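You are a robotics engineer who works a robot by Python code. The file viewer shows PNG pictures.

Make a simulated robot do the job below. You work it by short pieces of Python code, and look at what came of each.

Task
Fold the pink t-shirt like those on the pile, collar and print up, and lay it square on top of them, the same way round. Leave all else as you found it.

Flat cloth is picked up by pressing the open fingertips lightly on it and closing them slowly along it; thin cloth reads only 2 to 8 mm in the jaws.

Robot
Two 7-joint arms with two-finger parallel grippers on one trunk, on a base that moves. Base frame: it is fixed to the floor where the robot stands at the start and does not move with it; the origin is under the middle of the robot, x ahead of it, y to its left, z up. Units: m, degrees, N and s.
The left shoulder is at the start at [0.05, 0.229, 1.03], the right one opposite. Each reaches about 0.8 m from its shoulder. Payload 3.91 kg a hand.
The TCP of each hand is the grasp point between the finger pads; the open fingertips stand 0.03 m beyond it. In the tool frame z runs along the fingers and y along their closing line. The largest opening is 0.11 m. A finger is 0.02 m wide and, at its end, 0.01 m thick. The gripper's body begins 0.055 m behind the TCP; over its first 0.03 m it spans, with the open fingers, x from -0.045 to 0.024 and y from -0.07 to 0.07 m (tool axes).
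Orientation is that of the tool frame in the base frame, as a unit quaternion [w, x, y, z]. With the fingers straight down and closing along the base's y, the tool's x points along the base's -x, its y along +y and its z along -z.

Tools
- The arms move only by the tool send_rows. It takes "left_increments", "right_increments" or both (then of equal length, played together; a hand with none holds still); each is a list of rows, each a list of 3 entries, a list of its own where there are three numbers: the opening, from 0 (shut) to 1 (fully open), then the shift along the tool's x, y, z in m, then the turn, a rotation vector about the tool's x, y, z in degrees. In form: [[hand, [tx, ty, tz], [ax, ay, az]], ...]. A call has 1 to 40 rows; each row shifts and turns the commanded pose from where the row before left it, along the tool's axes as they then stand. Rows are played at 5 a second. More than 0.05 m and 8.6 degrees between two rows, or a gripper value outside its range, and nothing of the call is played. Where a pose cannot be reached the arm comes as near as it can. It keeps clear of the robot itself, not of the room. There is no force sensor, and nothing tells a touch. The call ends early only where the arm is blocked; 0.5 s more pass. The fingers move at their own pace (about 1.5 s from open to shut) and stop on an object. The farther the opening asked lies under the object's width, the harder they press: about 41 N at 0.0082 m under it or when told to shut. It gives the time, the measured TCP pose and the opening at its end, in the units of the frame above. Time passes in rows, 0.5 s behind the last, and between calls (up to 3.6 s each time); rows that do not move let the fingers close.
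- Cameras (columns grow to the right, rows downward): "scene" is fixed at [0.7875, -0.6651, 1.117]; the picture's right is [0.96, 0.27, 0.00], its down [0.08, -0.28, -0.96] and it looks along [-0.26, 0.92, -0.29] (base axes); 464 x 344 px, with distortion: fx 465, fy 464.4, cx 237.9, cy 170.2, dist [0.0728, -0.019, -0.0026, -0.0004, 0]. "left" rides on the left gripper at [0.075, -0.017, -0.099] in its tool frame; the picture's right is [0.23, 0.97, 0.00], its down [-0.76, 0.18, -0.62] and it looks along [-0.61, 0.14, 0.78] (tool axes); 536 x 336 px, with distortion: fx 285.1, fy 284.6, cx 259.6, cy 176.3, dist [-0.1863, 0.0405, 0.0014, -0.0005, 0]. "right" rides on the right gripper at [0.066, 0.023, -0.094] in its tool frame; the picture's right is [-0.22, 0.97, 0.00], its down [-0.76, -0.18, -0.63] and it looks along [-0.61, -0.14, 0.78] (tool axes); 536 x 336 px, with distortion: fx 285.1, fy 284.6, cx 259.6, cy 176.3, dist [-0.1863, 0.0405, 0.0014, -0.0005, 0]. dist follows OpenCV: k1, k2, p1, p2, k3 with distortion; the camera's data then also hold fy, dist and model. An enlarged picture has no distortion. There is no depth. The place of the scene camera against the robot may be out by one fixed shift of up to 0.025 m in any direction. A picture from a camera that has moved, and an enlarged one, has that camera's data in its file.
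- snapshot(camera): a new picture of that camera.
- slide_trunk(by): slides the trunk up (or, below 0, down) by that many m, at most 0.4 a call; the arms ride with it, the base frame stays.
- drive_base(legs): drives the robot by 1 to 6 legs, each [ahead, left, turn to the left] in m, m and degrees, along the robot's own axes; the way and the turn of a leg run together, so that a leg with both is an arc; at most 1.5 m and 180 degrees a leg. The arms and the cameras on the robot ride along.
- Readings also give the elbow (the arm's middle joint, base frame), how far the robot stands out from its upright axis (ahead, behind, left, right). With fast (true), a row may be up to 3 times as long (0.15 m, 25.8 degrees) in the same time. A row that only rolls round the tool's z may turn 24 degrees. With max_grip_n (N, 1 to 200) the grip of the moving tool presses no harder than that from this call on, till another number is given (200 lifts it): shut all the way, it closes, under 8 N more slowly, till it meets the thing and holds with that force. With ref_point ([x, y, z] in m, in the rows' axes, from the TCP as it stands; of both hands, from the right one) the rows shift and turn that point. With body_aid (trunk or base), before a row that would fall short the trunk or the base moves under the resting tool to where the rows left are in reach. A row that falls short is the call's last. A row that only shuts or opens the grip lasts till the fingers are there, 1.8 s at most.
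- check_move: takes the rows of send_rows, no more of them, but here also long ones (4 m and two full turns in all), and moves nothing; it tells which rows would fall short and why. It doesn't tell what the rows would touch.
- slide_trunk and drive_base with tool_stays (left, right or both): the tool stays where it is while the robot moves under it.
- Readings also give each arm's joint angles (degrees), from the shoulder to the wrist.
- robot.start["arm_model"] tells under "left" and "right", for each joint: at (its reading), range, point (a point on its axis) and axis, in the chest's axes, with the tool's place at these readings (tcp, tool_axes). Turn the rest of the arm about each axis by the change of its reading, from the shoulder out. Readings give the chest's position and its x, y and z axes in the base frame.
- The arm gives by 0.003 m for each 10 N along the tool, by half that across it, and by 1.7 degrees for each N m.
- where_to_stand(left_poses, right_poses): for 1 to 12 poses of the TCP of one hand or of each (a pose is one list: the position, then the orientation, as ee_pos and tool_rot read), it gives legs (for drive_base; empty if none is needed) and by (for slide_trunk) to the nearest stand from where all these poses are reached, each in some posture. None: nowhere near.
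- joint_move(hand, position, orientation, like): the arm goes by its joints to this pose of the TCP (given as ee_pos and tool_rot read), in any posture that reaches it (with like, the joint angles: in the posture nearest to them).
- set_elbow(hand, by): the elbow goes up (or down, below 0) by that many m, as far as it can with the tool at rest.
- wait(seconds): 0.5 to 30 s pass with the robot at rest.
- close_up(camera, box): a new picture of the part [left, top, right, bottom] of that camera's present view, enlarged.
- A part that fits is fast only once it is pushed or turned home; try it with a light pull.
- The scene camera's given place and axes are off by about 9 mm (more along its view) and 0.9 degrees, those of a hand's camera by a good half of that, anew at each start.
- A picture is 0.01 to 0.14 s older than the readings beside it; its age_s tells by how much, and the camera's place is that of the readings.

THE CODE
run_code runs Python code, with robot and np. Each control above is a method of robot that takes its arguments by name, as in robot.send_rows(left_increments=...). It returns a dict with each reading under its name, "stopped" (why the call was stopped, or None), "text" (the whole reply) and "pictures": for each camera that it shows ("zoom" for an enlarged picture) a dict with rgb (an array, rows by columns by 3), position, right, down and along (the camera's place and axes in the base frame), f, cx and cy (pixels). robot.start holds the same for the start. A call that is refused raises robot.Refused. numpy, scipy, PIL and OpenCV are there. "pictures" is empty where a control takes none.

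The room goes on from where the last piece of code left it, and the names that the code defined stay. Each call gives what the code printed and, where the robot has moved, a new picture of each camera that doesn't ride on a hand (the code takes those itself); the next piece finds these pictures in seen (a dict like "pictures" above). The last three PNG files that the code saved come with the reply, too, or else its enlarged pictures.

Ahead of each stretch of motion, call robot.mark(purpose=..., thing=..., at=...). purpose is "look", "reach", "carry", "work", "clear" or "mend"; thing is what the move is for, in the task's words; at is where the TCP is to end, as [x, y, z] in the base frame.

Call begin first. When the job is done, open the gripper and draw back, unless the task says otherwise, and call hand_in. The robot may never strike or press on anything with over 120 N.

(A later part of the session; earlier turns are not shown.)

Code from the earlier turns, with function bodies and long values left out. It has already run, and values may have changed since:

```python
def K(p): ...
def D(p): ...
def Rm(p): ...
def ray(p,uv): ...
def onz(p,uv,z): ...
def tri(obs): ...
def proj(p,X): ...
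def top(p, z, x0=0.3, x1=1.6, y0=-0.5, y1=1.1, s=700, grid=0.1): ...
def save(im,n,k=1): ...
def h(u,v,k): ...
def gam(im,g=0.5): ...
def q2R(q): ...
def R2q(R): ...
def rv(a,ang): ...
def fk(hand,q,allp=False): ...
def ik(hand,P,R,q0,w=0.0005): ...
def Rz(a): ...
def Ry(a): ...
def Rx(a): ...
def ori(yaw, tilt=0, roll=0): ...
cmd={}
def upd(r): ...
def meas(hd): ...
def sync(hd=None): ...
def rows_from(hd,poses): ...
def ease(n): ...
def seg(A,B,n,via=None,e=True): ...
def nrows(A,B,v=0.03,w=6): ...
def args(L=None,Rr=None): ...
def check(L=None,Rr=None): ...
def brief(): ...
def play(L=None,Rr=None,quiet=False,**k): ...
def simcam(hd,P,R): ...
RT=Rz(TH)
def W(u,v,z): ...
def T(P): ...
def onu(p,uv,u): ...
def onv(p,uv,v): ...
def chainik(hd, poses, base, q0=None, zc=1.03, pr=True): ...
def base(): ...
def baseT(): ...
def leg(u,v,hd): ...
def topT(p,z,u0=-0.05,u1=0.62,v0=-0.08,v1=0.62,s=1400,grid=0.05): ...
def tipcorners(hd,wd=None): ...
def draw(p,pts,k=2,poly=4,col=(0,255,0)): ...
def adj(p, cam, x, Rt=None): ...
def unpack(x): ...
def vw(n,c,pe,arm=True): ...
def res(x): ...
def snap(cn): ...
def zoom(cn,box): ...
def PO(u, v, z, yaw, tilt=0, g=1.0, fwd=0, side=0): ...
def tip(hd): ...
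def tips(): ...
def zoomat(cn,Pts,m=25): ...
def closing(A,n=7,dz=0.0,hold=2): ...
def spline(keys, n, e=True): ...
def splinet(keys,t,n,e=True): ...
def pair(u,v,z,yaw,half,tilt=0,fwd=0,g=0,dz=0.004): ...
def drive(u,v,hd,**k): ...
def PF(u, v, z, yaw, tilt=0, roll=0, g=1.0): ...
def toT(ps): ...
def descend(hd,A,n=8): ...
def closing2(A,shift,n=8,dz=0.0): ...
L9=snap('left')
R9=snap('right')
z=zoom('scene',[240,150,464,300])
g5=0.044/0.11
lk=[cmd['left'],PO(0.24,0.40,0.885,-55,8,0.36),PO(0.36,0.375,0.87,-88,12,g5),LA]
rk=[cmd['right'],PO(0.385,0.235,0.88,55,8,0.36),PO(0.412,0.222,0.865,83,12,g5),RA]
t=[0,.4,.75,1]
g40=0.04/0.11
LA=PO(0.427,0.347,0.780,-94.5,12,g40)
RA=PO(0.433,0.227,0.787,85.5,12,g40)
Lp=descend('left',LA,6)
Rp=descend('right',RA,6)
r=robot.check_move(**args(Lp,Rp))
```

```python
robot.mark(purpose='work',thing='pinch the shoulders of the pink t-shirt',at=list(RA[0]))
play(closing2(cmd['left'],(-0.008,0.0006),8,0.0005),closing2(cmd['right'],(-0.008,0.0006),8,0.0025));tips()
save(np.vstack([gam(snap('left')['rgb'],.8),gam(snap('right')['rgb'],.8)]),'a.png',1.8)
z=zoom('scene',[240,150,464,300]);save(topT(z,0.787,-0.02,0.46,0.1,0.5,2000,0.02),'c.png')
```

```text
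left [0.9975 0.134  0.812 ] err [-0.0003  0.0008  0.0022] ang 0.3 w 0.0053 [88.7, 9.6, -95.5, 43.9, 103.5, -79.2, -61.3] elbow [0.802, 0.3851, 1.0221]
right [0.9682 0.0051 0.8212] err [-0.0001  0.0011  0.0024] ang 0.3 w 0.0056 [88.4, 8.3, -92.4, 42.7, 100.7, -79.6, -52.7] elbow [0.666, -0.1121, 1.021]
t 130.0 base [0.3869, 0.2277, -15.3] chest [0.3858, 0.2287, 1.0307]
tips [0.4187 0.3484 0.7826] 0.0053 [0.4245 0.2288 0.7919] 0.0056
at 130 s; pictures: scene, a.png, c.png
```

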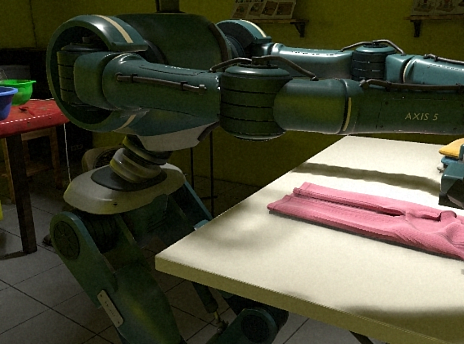

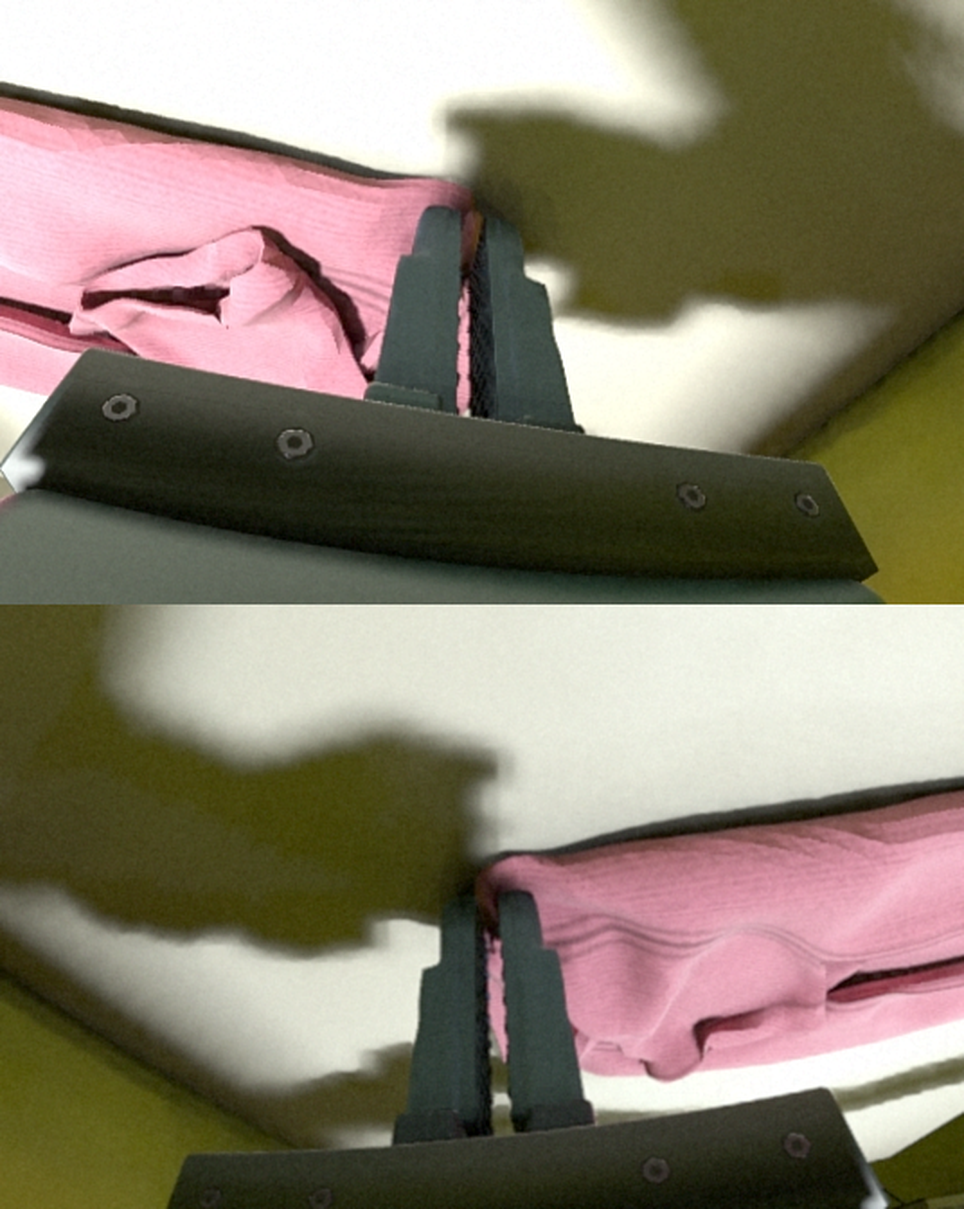

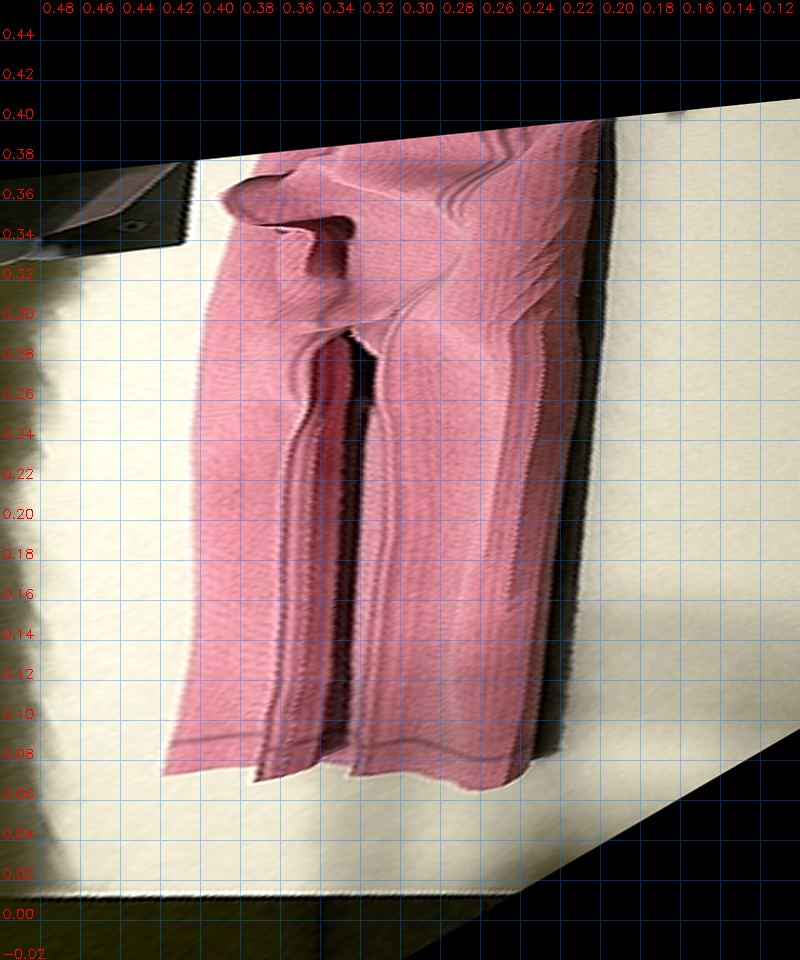

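```python
def pair2(u,z,fwd,g=0,dz=0.007,du=0.006,half=0.060,tilt=12,v=None,yaw=-4.5):
    if v is None: v=0.2885+(0.417-u)*0.081
    A,B=pair(u,v,z,yaw,half,tilt,fwd,g,dz);A[0]=A[0]+RT@np.array([-0.003,0,0]);B[0]=B[0]+RT@np.array([du-0.006,0,0]);return A,B
print([T(x[0]+x[1][:,2]*0.03) for x in pair2(0.417,0.7826,0,du=0.009)])
ks=[pair2(0.403,0.845,0,du=0.009),pair2(0.368,0.895,5,du=0.008),pair2(0.322,0.922,14)]
t=[0,.36,.7,1]
Lp=splinet([cmd['left']]+[k[0] for k in ks],t,13);Rp=splinet([cmd['right']]+[k[1] for k in ks],t,13)
r=robot.check_move(**args(Lp,Rp));print(r['text'])
if 'every row' in r['text']:
    robot.mark(purpose='work',thing='fold the pink t-shirt in half',at=list(W(0.1,0.255,0.83)))
    play(Lp,Rp);tips()
    save(np.vstack([gam(snap('left')['rgb'],.8),gam(snap('right')['rgb'],.8)]),'a.png',1.8)
    z=zoom('scene',[230,110,464,286]);save(gam(z['rgb'],.75),'c.png',3)
```

```text
[array([0.4187, 0.3483, 0.7826]), array([0.4153, 0.2287, 0.7896])]
every row is in reach
left [0.9005 0.1683 0.9501] err [-0.0005  0.0005 -0.0005] ang 0.3 w 0.0049 [105.1, 31.3, -92.0, 93.6, 97.4, -78.7, -32.5] elbow [0.7901, 0.5039, 1.101]
right [0.8592 0.0425 0.9571] err [-0.0005  0.0003 -0.0003] ang 0.3 w 0.0032 [104.5, 28.4, -89.7, 94.5, 94.8, -79.4, -20.2] elbow [0.603, -0.203, 1.0999]
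t 133.1 base [0.3869, 0.2277, -15.3] chest [0.3863, 0.2284, 1.0296]
tips [0.323  0.3564 0.9215] 0.0049 [0.3166 0.2365 0.9287] 0.0032
at 135 s; pictures: scene, a.png, c.png
```

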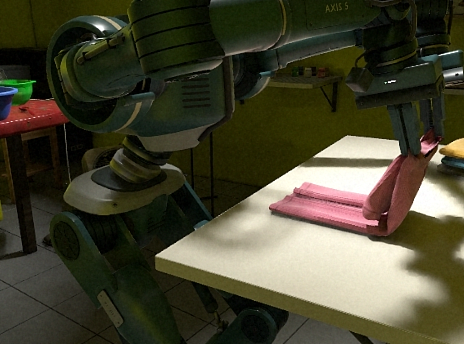

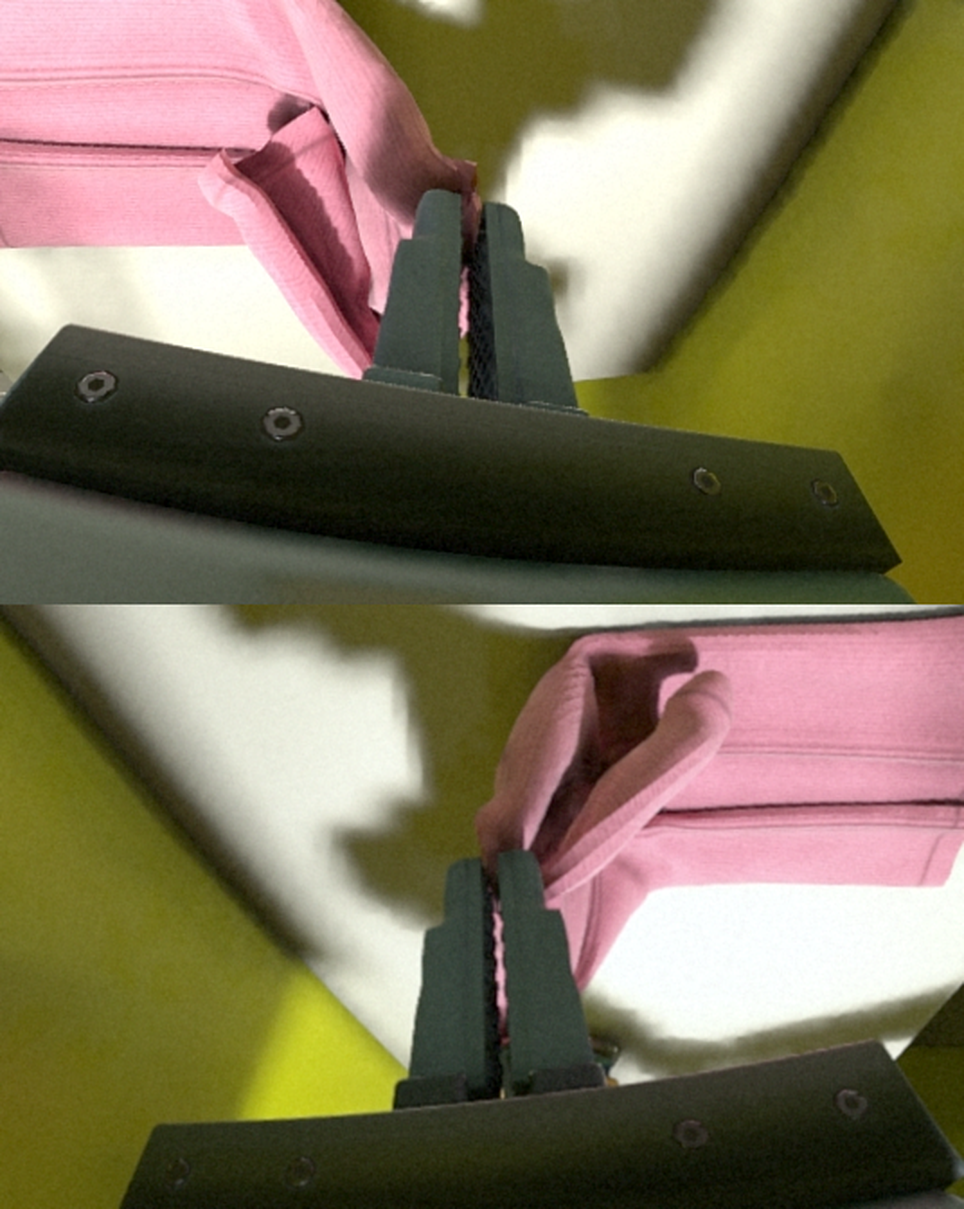

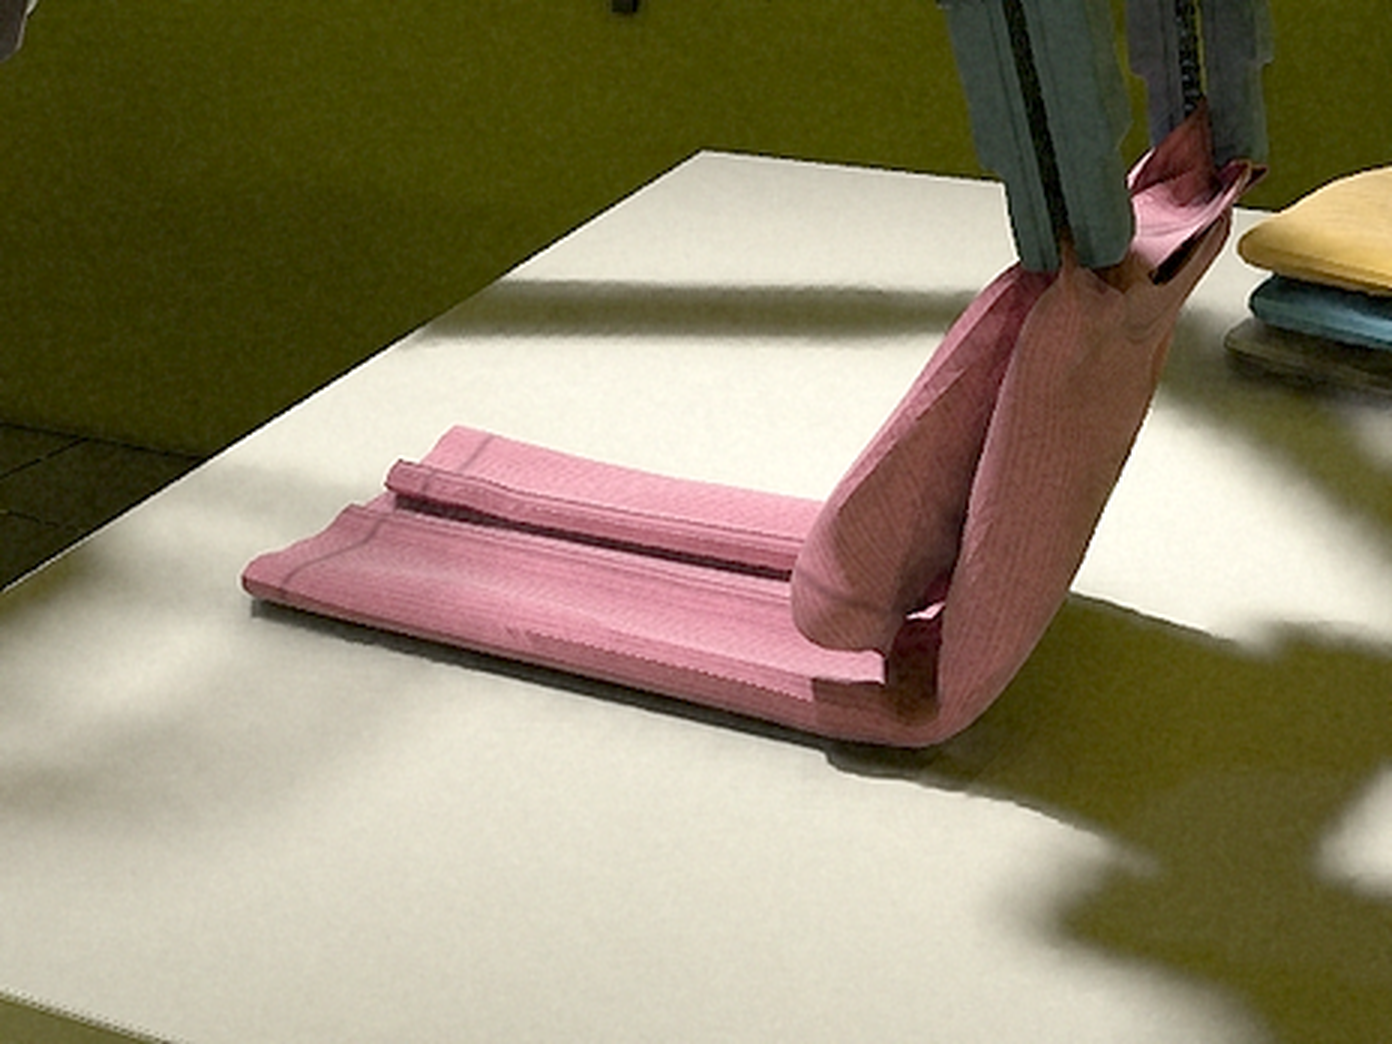

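```python
L11=snap('left');R11=snap('right')
zl=zoom('left',[90,20,290,215]);zr=zoom('right',[250,0,450,190]);zs=zoom('scene',[350,140,450,245])
save(gam(zl['rgb'],.8),'a.png',2);save(gam(zr['rgb'],.7),'b.png',2);save(gam(zs['rgb'],.7),'c.png',2.4)
print(tri([(L11,h(203,183,1.8)),(z,h(792,590,3))])[0])
print(T(tri([(L11,h(203,183,1.8)),(z,h(792,590,3))])[0]),T(tri([(R11,h(728,700-605,1.8)),(z,h(792,590,3))])[0]))
```

```text
[0.7944 0.1204 0.8004]
[0.2264 0.2889 0.8004] [0.2388 0.2544 0.812 ]
at 135 s; pictures: a.png, b.png, c.png
```

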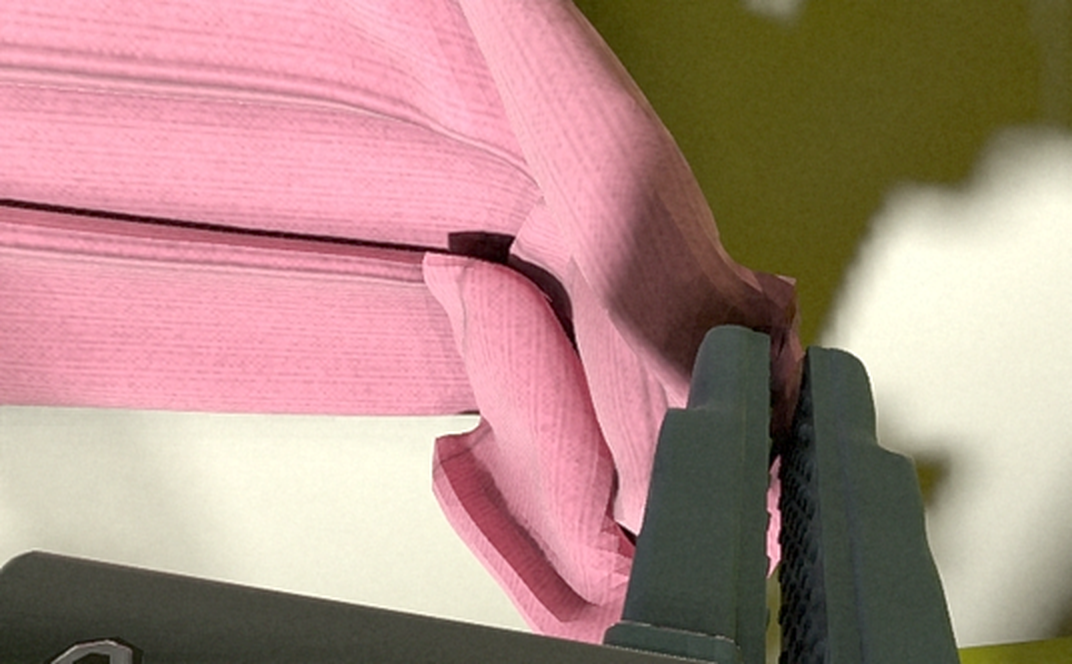

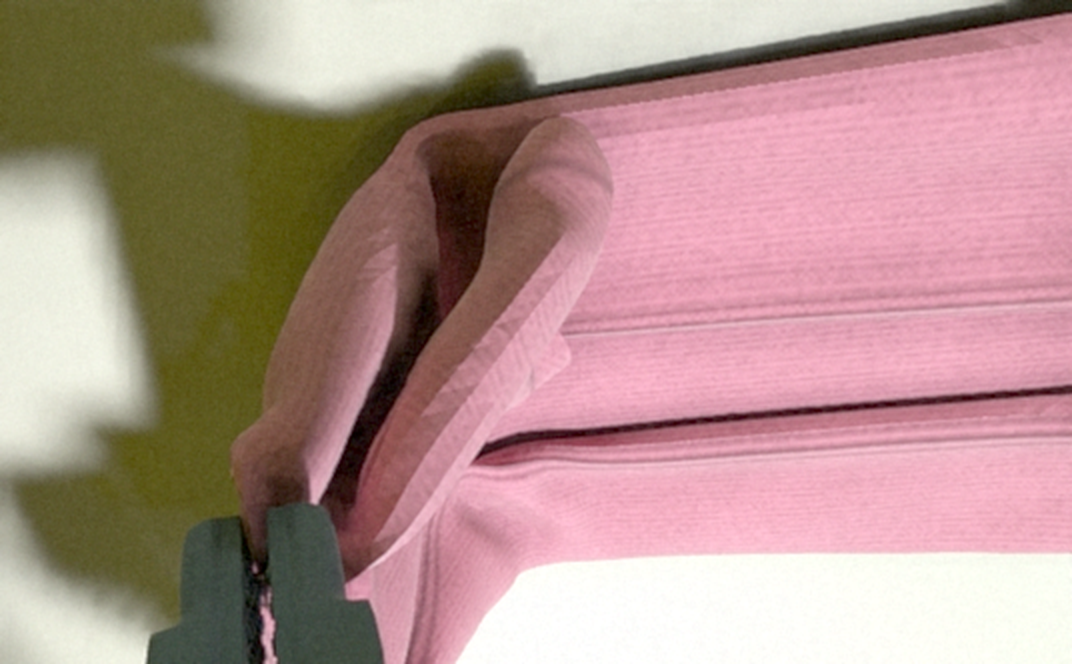

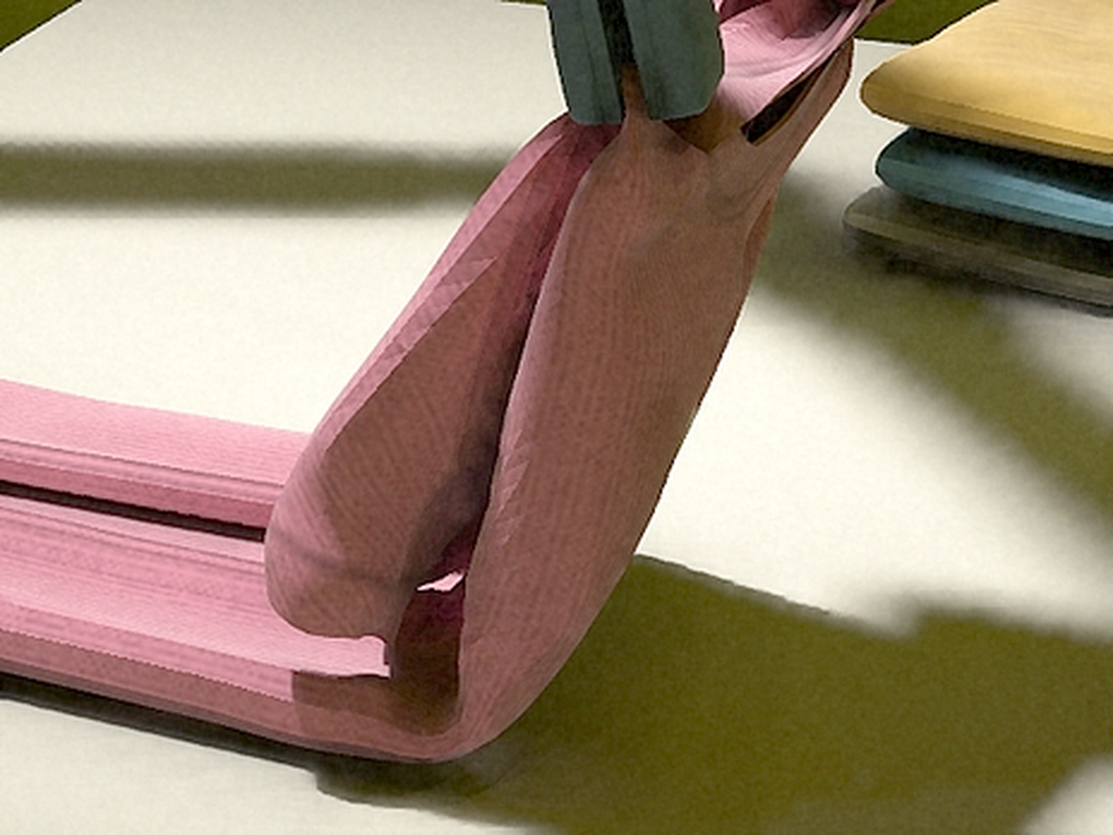

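```python
for a,b in [((zr,h(560,117,2)),(zs,h(335,632,2.4))),((zr,h(612,190,2)),(zs,h(266,545,2.4))),((zl,h(436,440,2)),(zs,h(266,560,2.4))),((zl,h(436,440,2)),(zr,h(612,190,2))),((zl,h(425,255,2)),(zr,h(570,345,2))),((zr,h(415,130,2)),(zs,h(455,750,2.4)))]:
    X,e=tri([a,b]);print(T(X),e)
```

```text
[0.264  0.2251 0.8095] [0.0006552984395803345, 0.000655298439580686]
[0.2498 0.2371 0.8211] [0.003147528988745964, 0.003147528988745811]
[0.2467 0.2431 0.8146] [0.0014856715615312111, 0.0014856715615310437]
[0.2499 0.2424 0.813 ] [0.0020417498426975916, 0.002041749842697351]
[0.2553 0.2978 0.7935] [0.003376015179210506, 0.003376015179210654]
[0.2932 0.2275 0.7898] [0.0038704017170230315, 0.003870401717023066]
at 135 s; pictures: none, as the robot has not moved
```

```python
b=baseT();drive(b[0]-0.15,b[1]+0.012,b[2])
save(np.vstack([gam(snap('left')['rgb'],.8),gam(snap('right')['rgb'],.8)]),'a.png',1.8)
z=zoom('scene',[230,110,464,286]);save(gam(z['rgb'],.7),'c.png',3)
```

```text
left [0.7617 0.2183 0.9497] err [0. 0. 0.] ang 0.0 w 0.0049 [105.0, 31.4, -92.0, 93.6, 97.3, -78.6, -32.5] elbow [0.6501, 0.555, 1.0999]
right [0.7202 0.0926 0.9574] err [0. 0. 0.] ang 0.0 w 0.0032 [104.5, 28.4, -89.7, 94.4, 94.8, -79.4, -20.2] elbow [0.464, -0.1539, 1.1]
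t 136.6 base [0.2467, 0.2798, -15.2] chest [0.2471, 0.2776, 1.0297]
baseT [-0.344  0.301 -0.2  ]
tips [0.176  0.3688 0.9211] 0.0049 [0.1693 0.2489 0.929 ] 0.0032
at 138 s; pictures: scene, a.png, c.png
```

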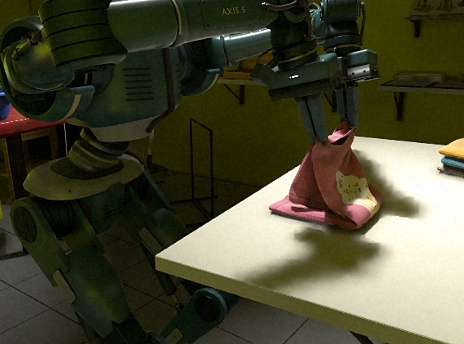

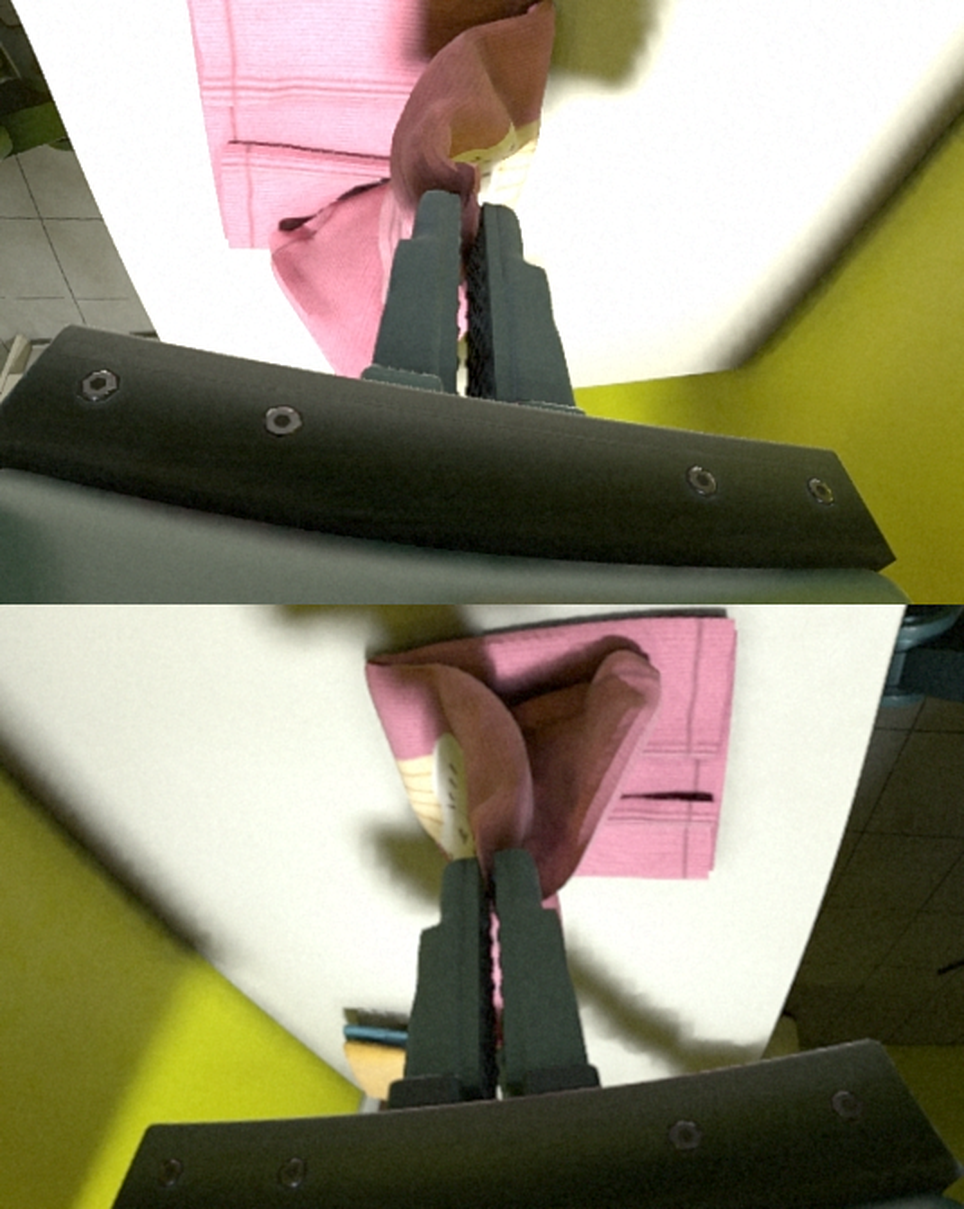

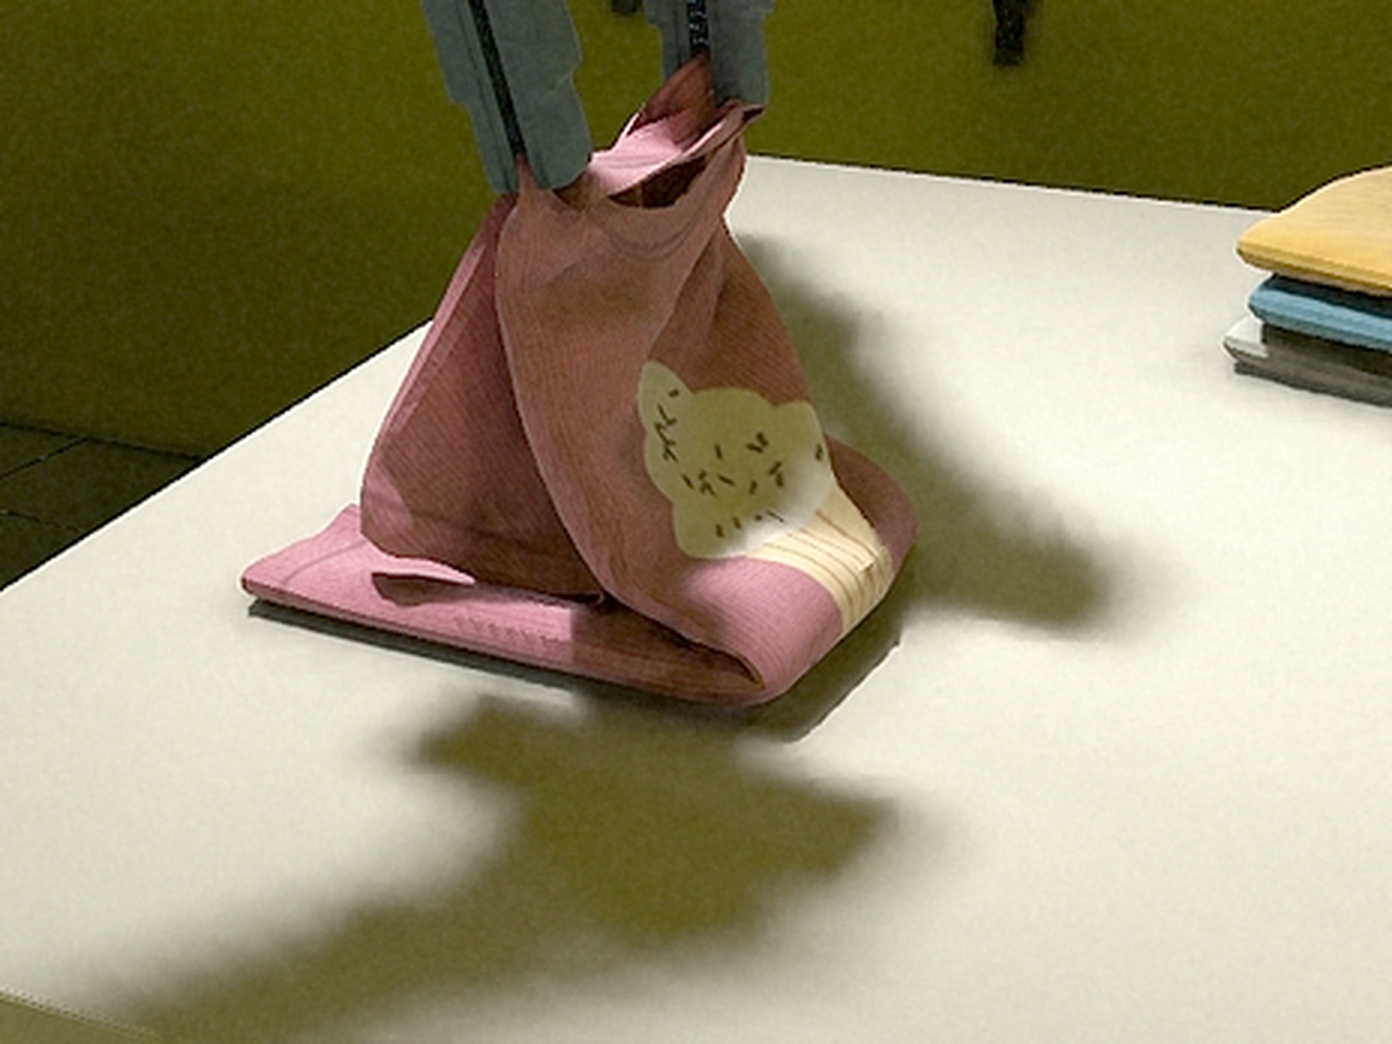

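```python
L12=snap('left');R12=snap('right')
zl=zoom('left',[100,40,300,215]);zr=zoom('right',[195,0,420,170]);zs=zoom('scene',[262,160,372,240])
save(gam(zl['rgb'],.8),'a.png',2);save(gam(zr['rgb'],.7),'b.png',2);save(gam(zs['rgb'],.6),'c.png',2.4)
```

```text
at 138 s; pictures: a.png, b.png, c.png
```

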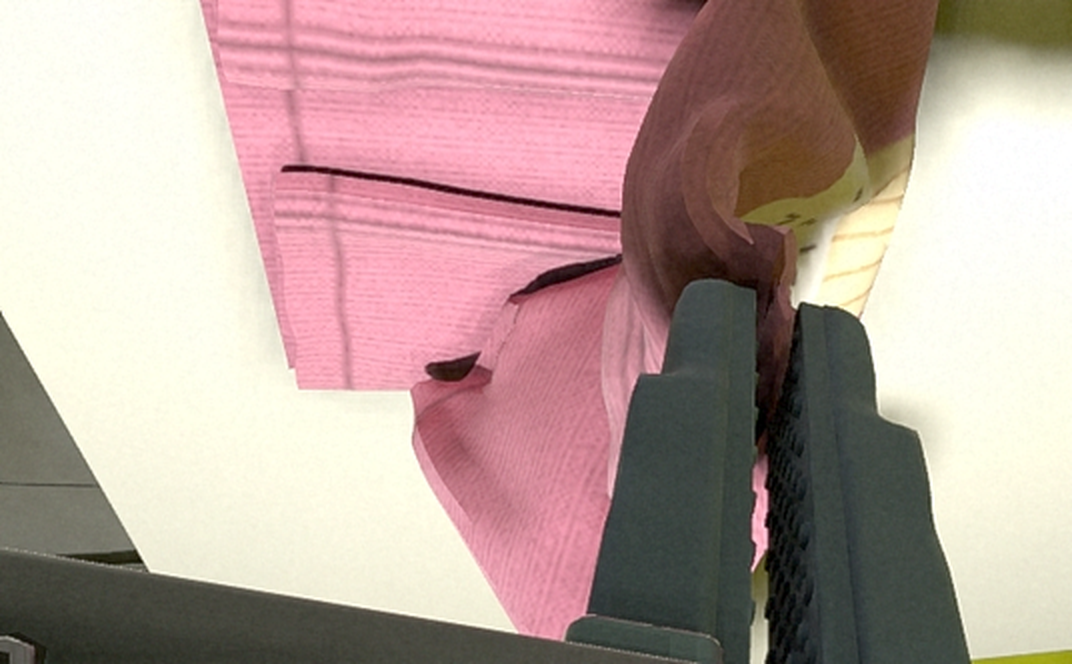

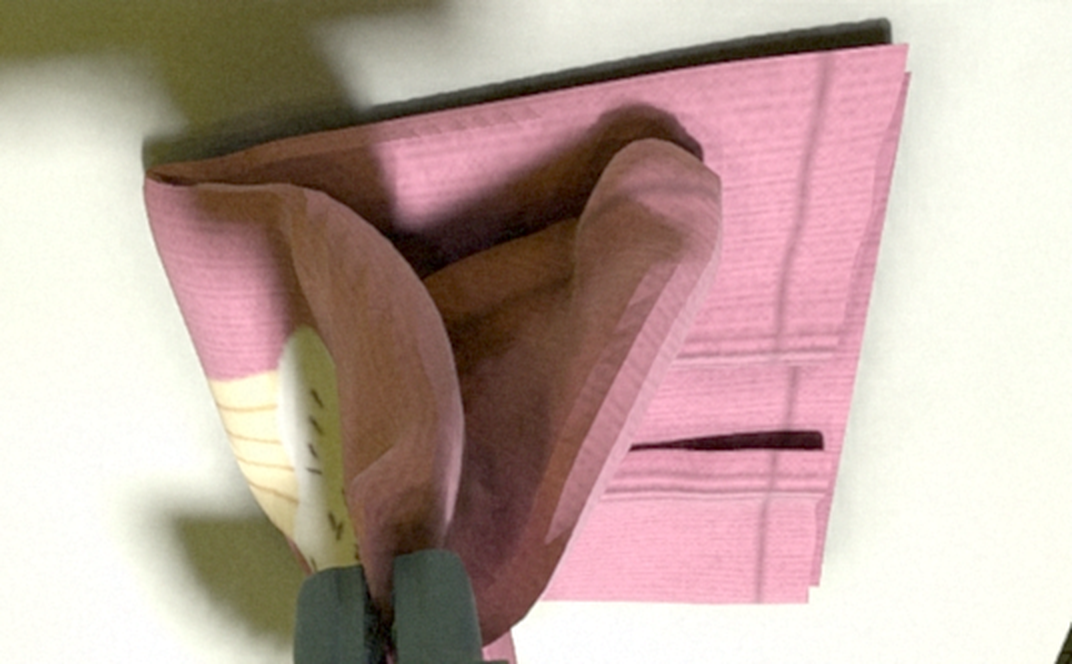

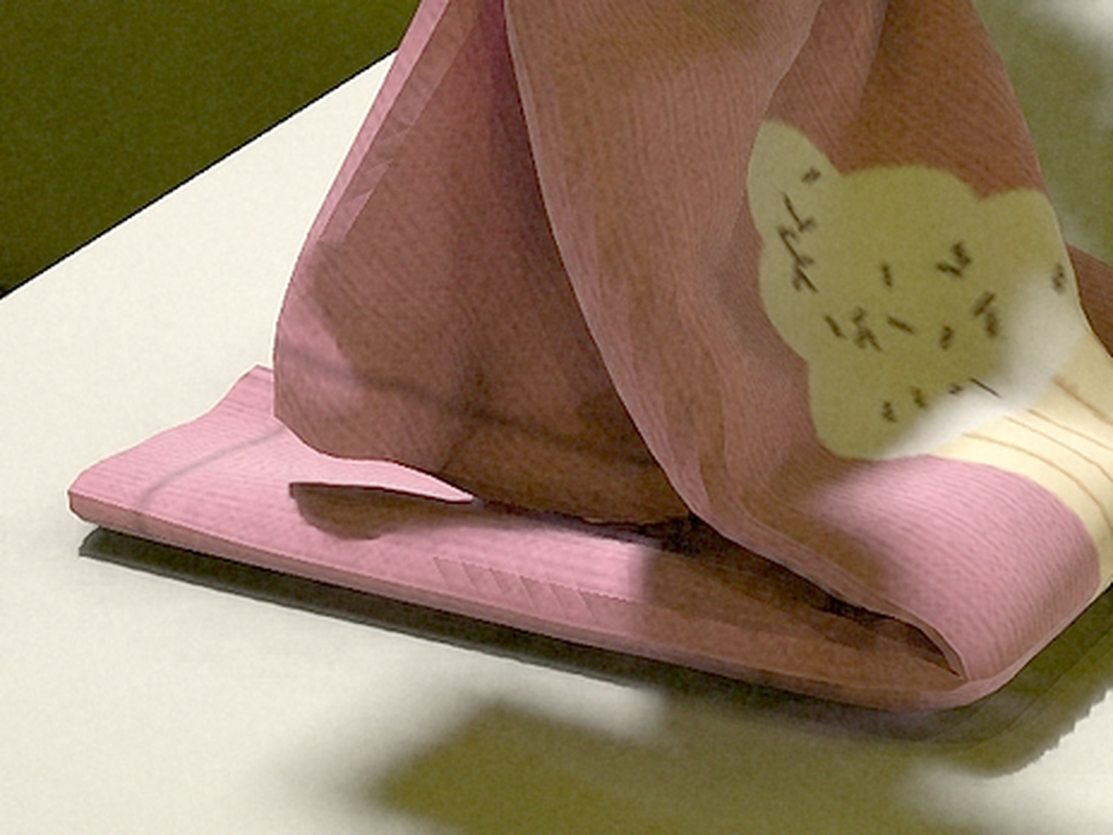

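```python
for n,a,b in [('tip',(zr,h(720,180,2)),(zs,h(277,412,2.4))),('tip',(zl,h(413,388,2)),(zs,h(277,412,2.4))),('tip2',(zr,h(650,140,2)),(zs,h(350,458,2.4))),('foldR',(zr,h(145,180,2)),(zs,h(965,682,2.4))),('hemR',(zr,h(906,44,2)),(zs,h(70,495,2.4))),('hemR',(zl,h(297,388,2)),(zs,h(70,495,2.4)))]:
    X,e=tri([a,b]);print(n,T(X),e)
for uv in [(515,298),(620,262),(480,360)]: print(T(onz(zl,h(*uv,2),0.79)))
for uv in [(430,280),(570,220)]: print(T(onz(zr,h(*uv,2),0.797)))
save(topT(L12,0.786,0.02,0.32,0.18,0.44,3000,0.02),'a.png');save(topT(R12,0.792,0.02,0.32,0.18,0.44,3000,0.02),'b.png')
```

```text
tip [0.1148 0.2492 0.809 ] [0.0025888359380764436, 0.0025888359380764527]
tip [0.1097 0.255  0.8055] [0.0002517034430604471, 0.00025170344306065586]
tip2 [0.1302 0.2408 0.8056] [0.00045905908276073565, 0.0004590590827609032]
foldR [0.2462 0.2268 0.7958] [0.003904332154532993, 0.003904332154533357]
hemR [0.0794 0.239  0.7896] [0.002566381466361062, 0.0025663814663610387]
hemR [0.075  0.2406 0.7886] [0.0008010671099305948, 0.0008010671099305935]
[0.1402 0.2757 0.79  ]
[0.1702 0.2888 0.79  ]
[0.1287 0.2518 0.79  ]
[0.1853 0.2677 0.797 ]
[0.1494 0.2591 0.797 ]
at 138 s; pictures: a.png, b.png
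```

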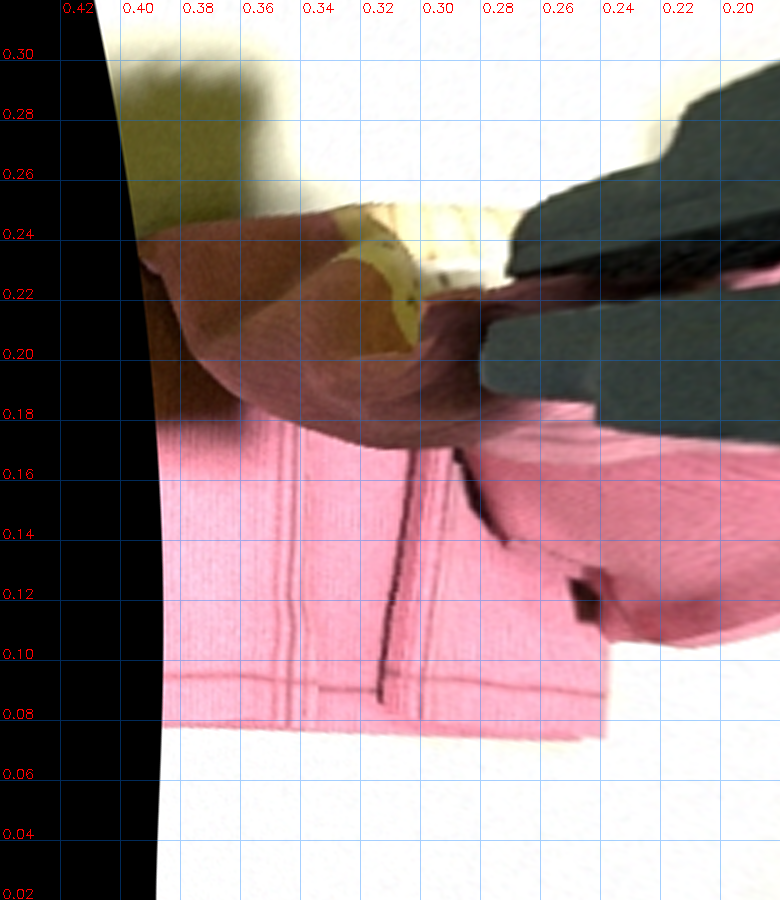

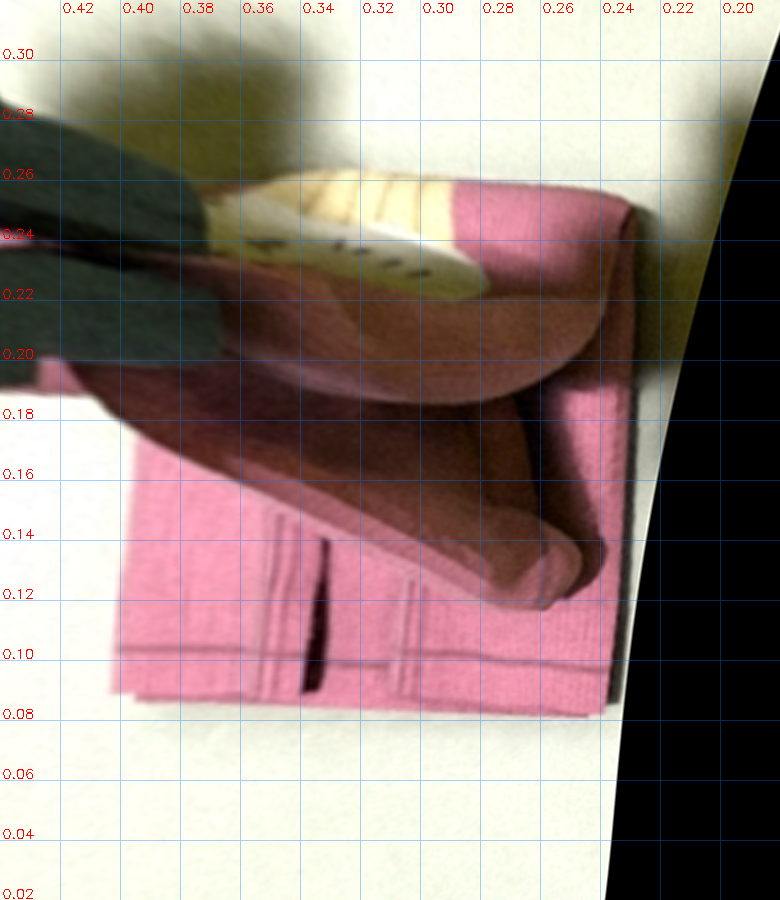

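```python
ks=[pair2(0.145,0.89,26,v=0.324),pair2(0.116,0.848,41,v=0.326),pair2(0.100,0.806,54,v=0.317,dz=0.006)]
t=[0,.3,.66,1]
Lp=splinet([cmd['left']]+[k[0] for k in ks],t,16);Rp=splinet([cmd['right']]+[k[1] for k in ks],t,16)
r=robot.check_move(**args(Lp,Rp));print(r['text'])
if 'every row' in r['text']:
    robot.mark(purpose='work',thing='fold the pink t-shirt in half',at=list(Rp[-1][0]))
    play(Lp,Rp);tips()
    L13=snap('left');R13=snap('right')
    save(np.vstack([gam(L13['rgb'],.8),gam(R13['rgb'],.8)]),'a.png',1.8)
    z=zoom('scene',[235,150,385,262]);save(gam(z['rgb'],.7),'c.png',2.6)
```

```text
every row is in reach
left [0.6767 0.2494 0.8241] err [ 0.001  -0.0003  0.0005] ang 0.3 w 0.0049 [88.2, 40.2, -110.9, 136.4, 17.1, -76.9, 12.2] elbow [0.6439, 0.5991, 1.0141]
right [0.6354 0.1235 0.8288] err [ 0.0006 -0.0005 -0.0001] ang 0.5 w 0.0028 [91.3, 29.7, -113.1, 134.4, 18.4, -81.9, 27.6] elbow [0.4669, -0.1619, 1.0281]
t 142.0 base [0.2477, 0.2795, -15.3] chest [0.2467, 0.2781, 1.029]
tips [0.1027 0.3766 0.8065] 0.0049 [0.0959 0.257  0.8118] 0.0028
at 142 s; pictures: scene, a.png, c.png
```

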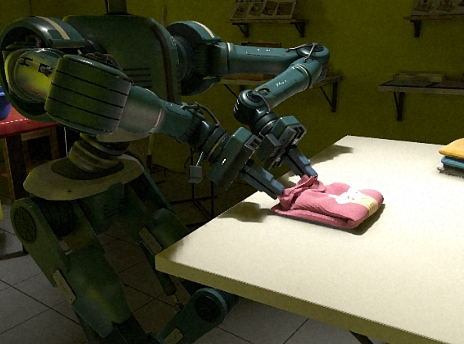

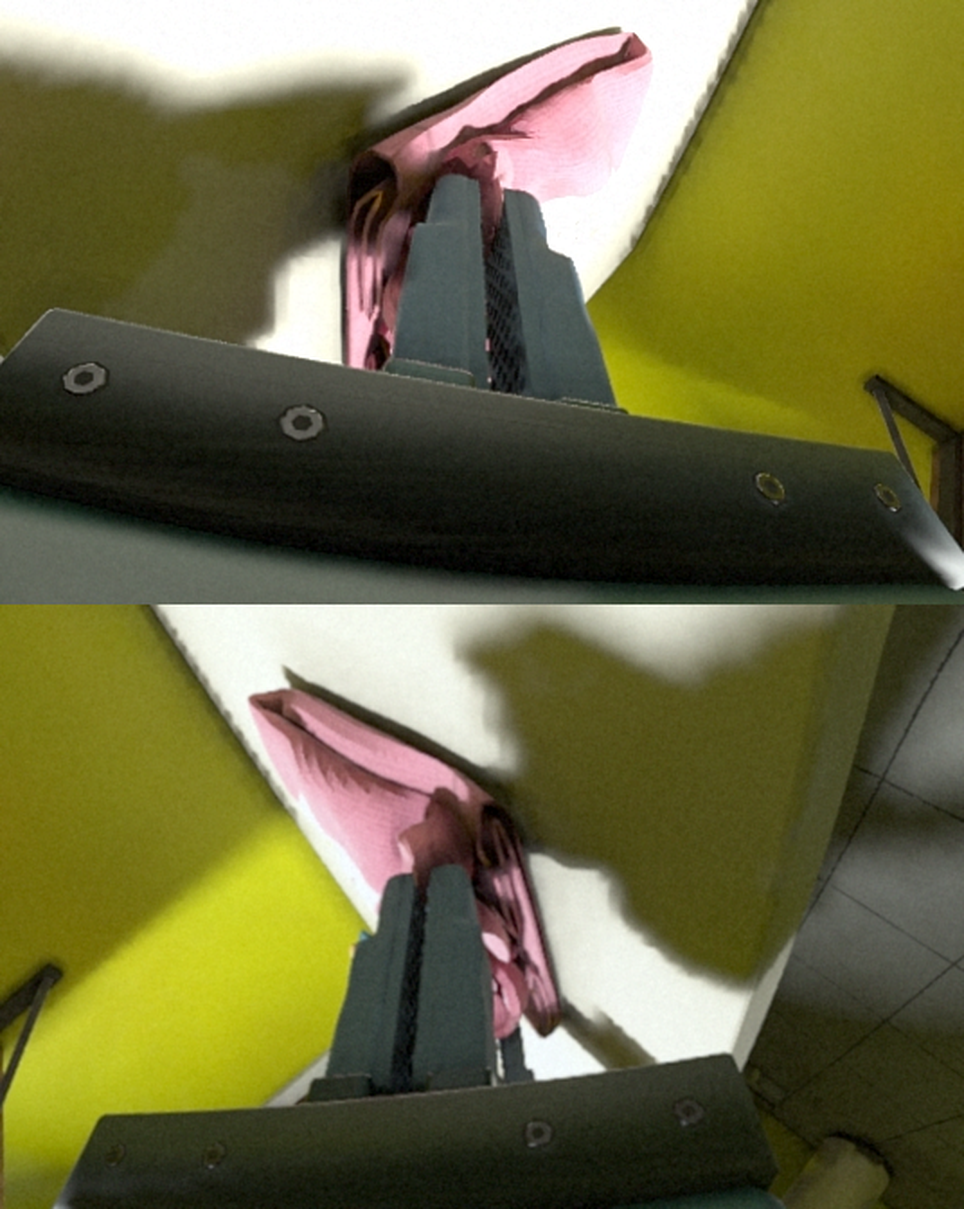

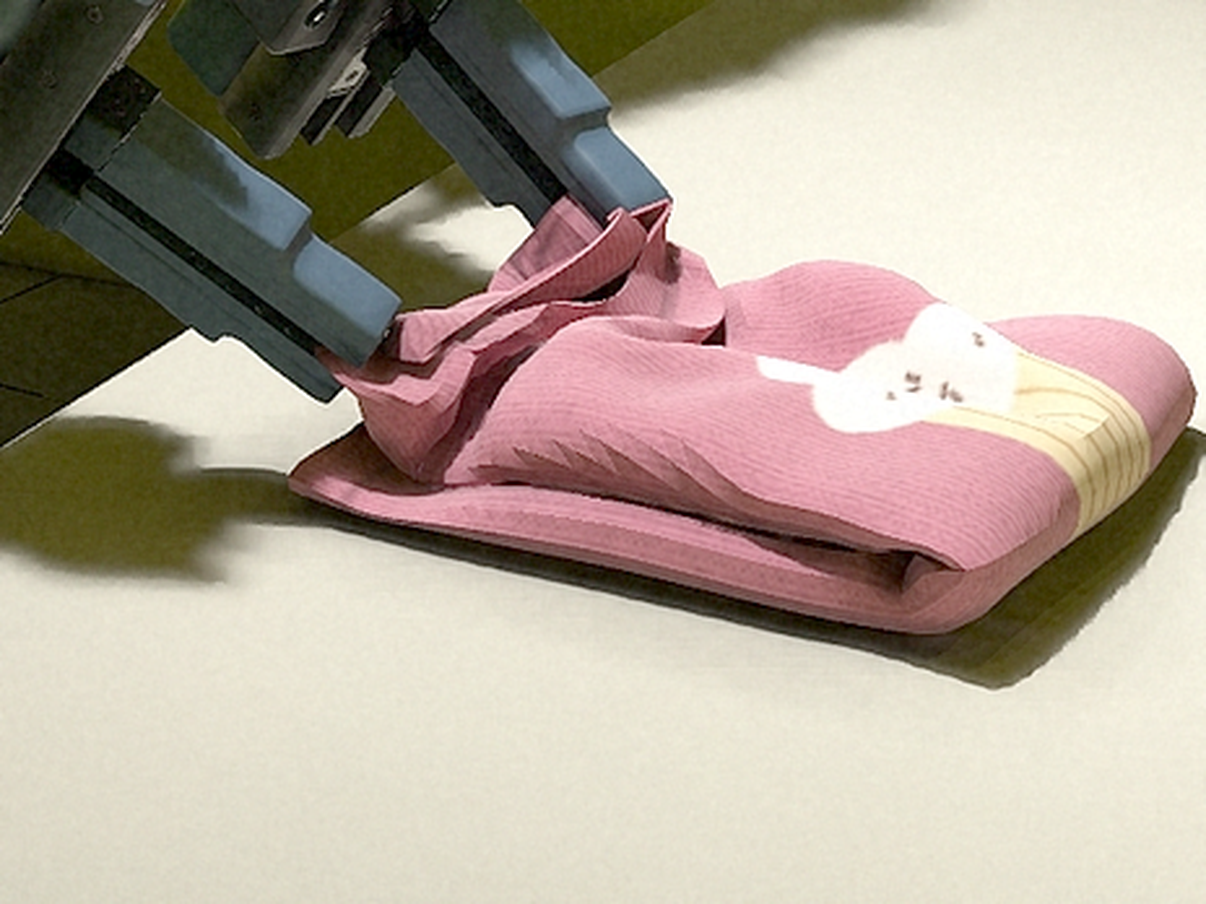

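```python
ks=[pair2(0.087,0.812,56,v=0.318,dz=0.006,half=0.061),pair2(0.073,0.807,58,v=0.319,dz=0.006,half=0.062)]
t=[0,.5,1]
Lp=splinet([cmd['left']]+[k[0] for k in ks],t,6);Rp=splinet([cmd['right']]+[k[1] for k in ks],t,6)
r=robot.check_move(**args(Lp,Rp));print(r['text'])
if 'every row' in r['text']:
    robot.mark(purpose='work',thing='draw the collar half of the pink t-shirt smooth',at=list(Rp[-1][0]))
    play(Lp,Rp);tips()
    L13=snap('left');R13=snap('right')
    save(np.vstack([gam(L13['rgb'],.8),gam(R13['rgb'],.8)]),'a.png',1.8)
    z=zoom('scene',[235,150,385,262]);save(gam(z['rgb'],.7),'c.png',2.6)
```

```text
every row is in reach
left [0.6503 0.2608 0.8239] err [ 0.0006 -0.      0.0009] ang 0.3 w 0.0049 [85.2, 40.0, -113.4, 142.0, 8.3, -84.2, 14.9] elbow [0.6431, 0.5992, 0.9999]
right [0.6084 0.1313 0.8274] err [ 0.0009  0.     -0.0007] ang 0.4 w 0.0028 [88.5, 27.2, -115.5, 138.9, 11.1, -90.6, 30.6] elbow [0.475, -0.152, 1.013]
t 143.6 base [0.2477, 0.2795, -15.3] chest [0.2467, 0.2781, 1.029]
tips [0.0754 0.3808 0.8078] 0.0049 [0.0689 0.2575 0.8121] 0.0028
at 146 s; pictures: scene, a.png, c.png
```

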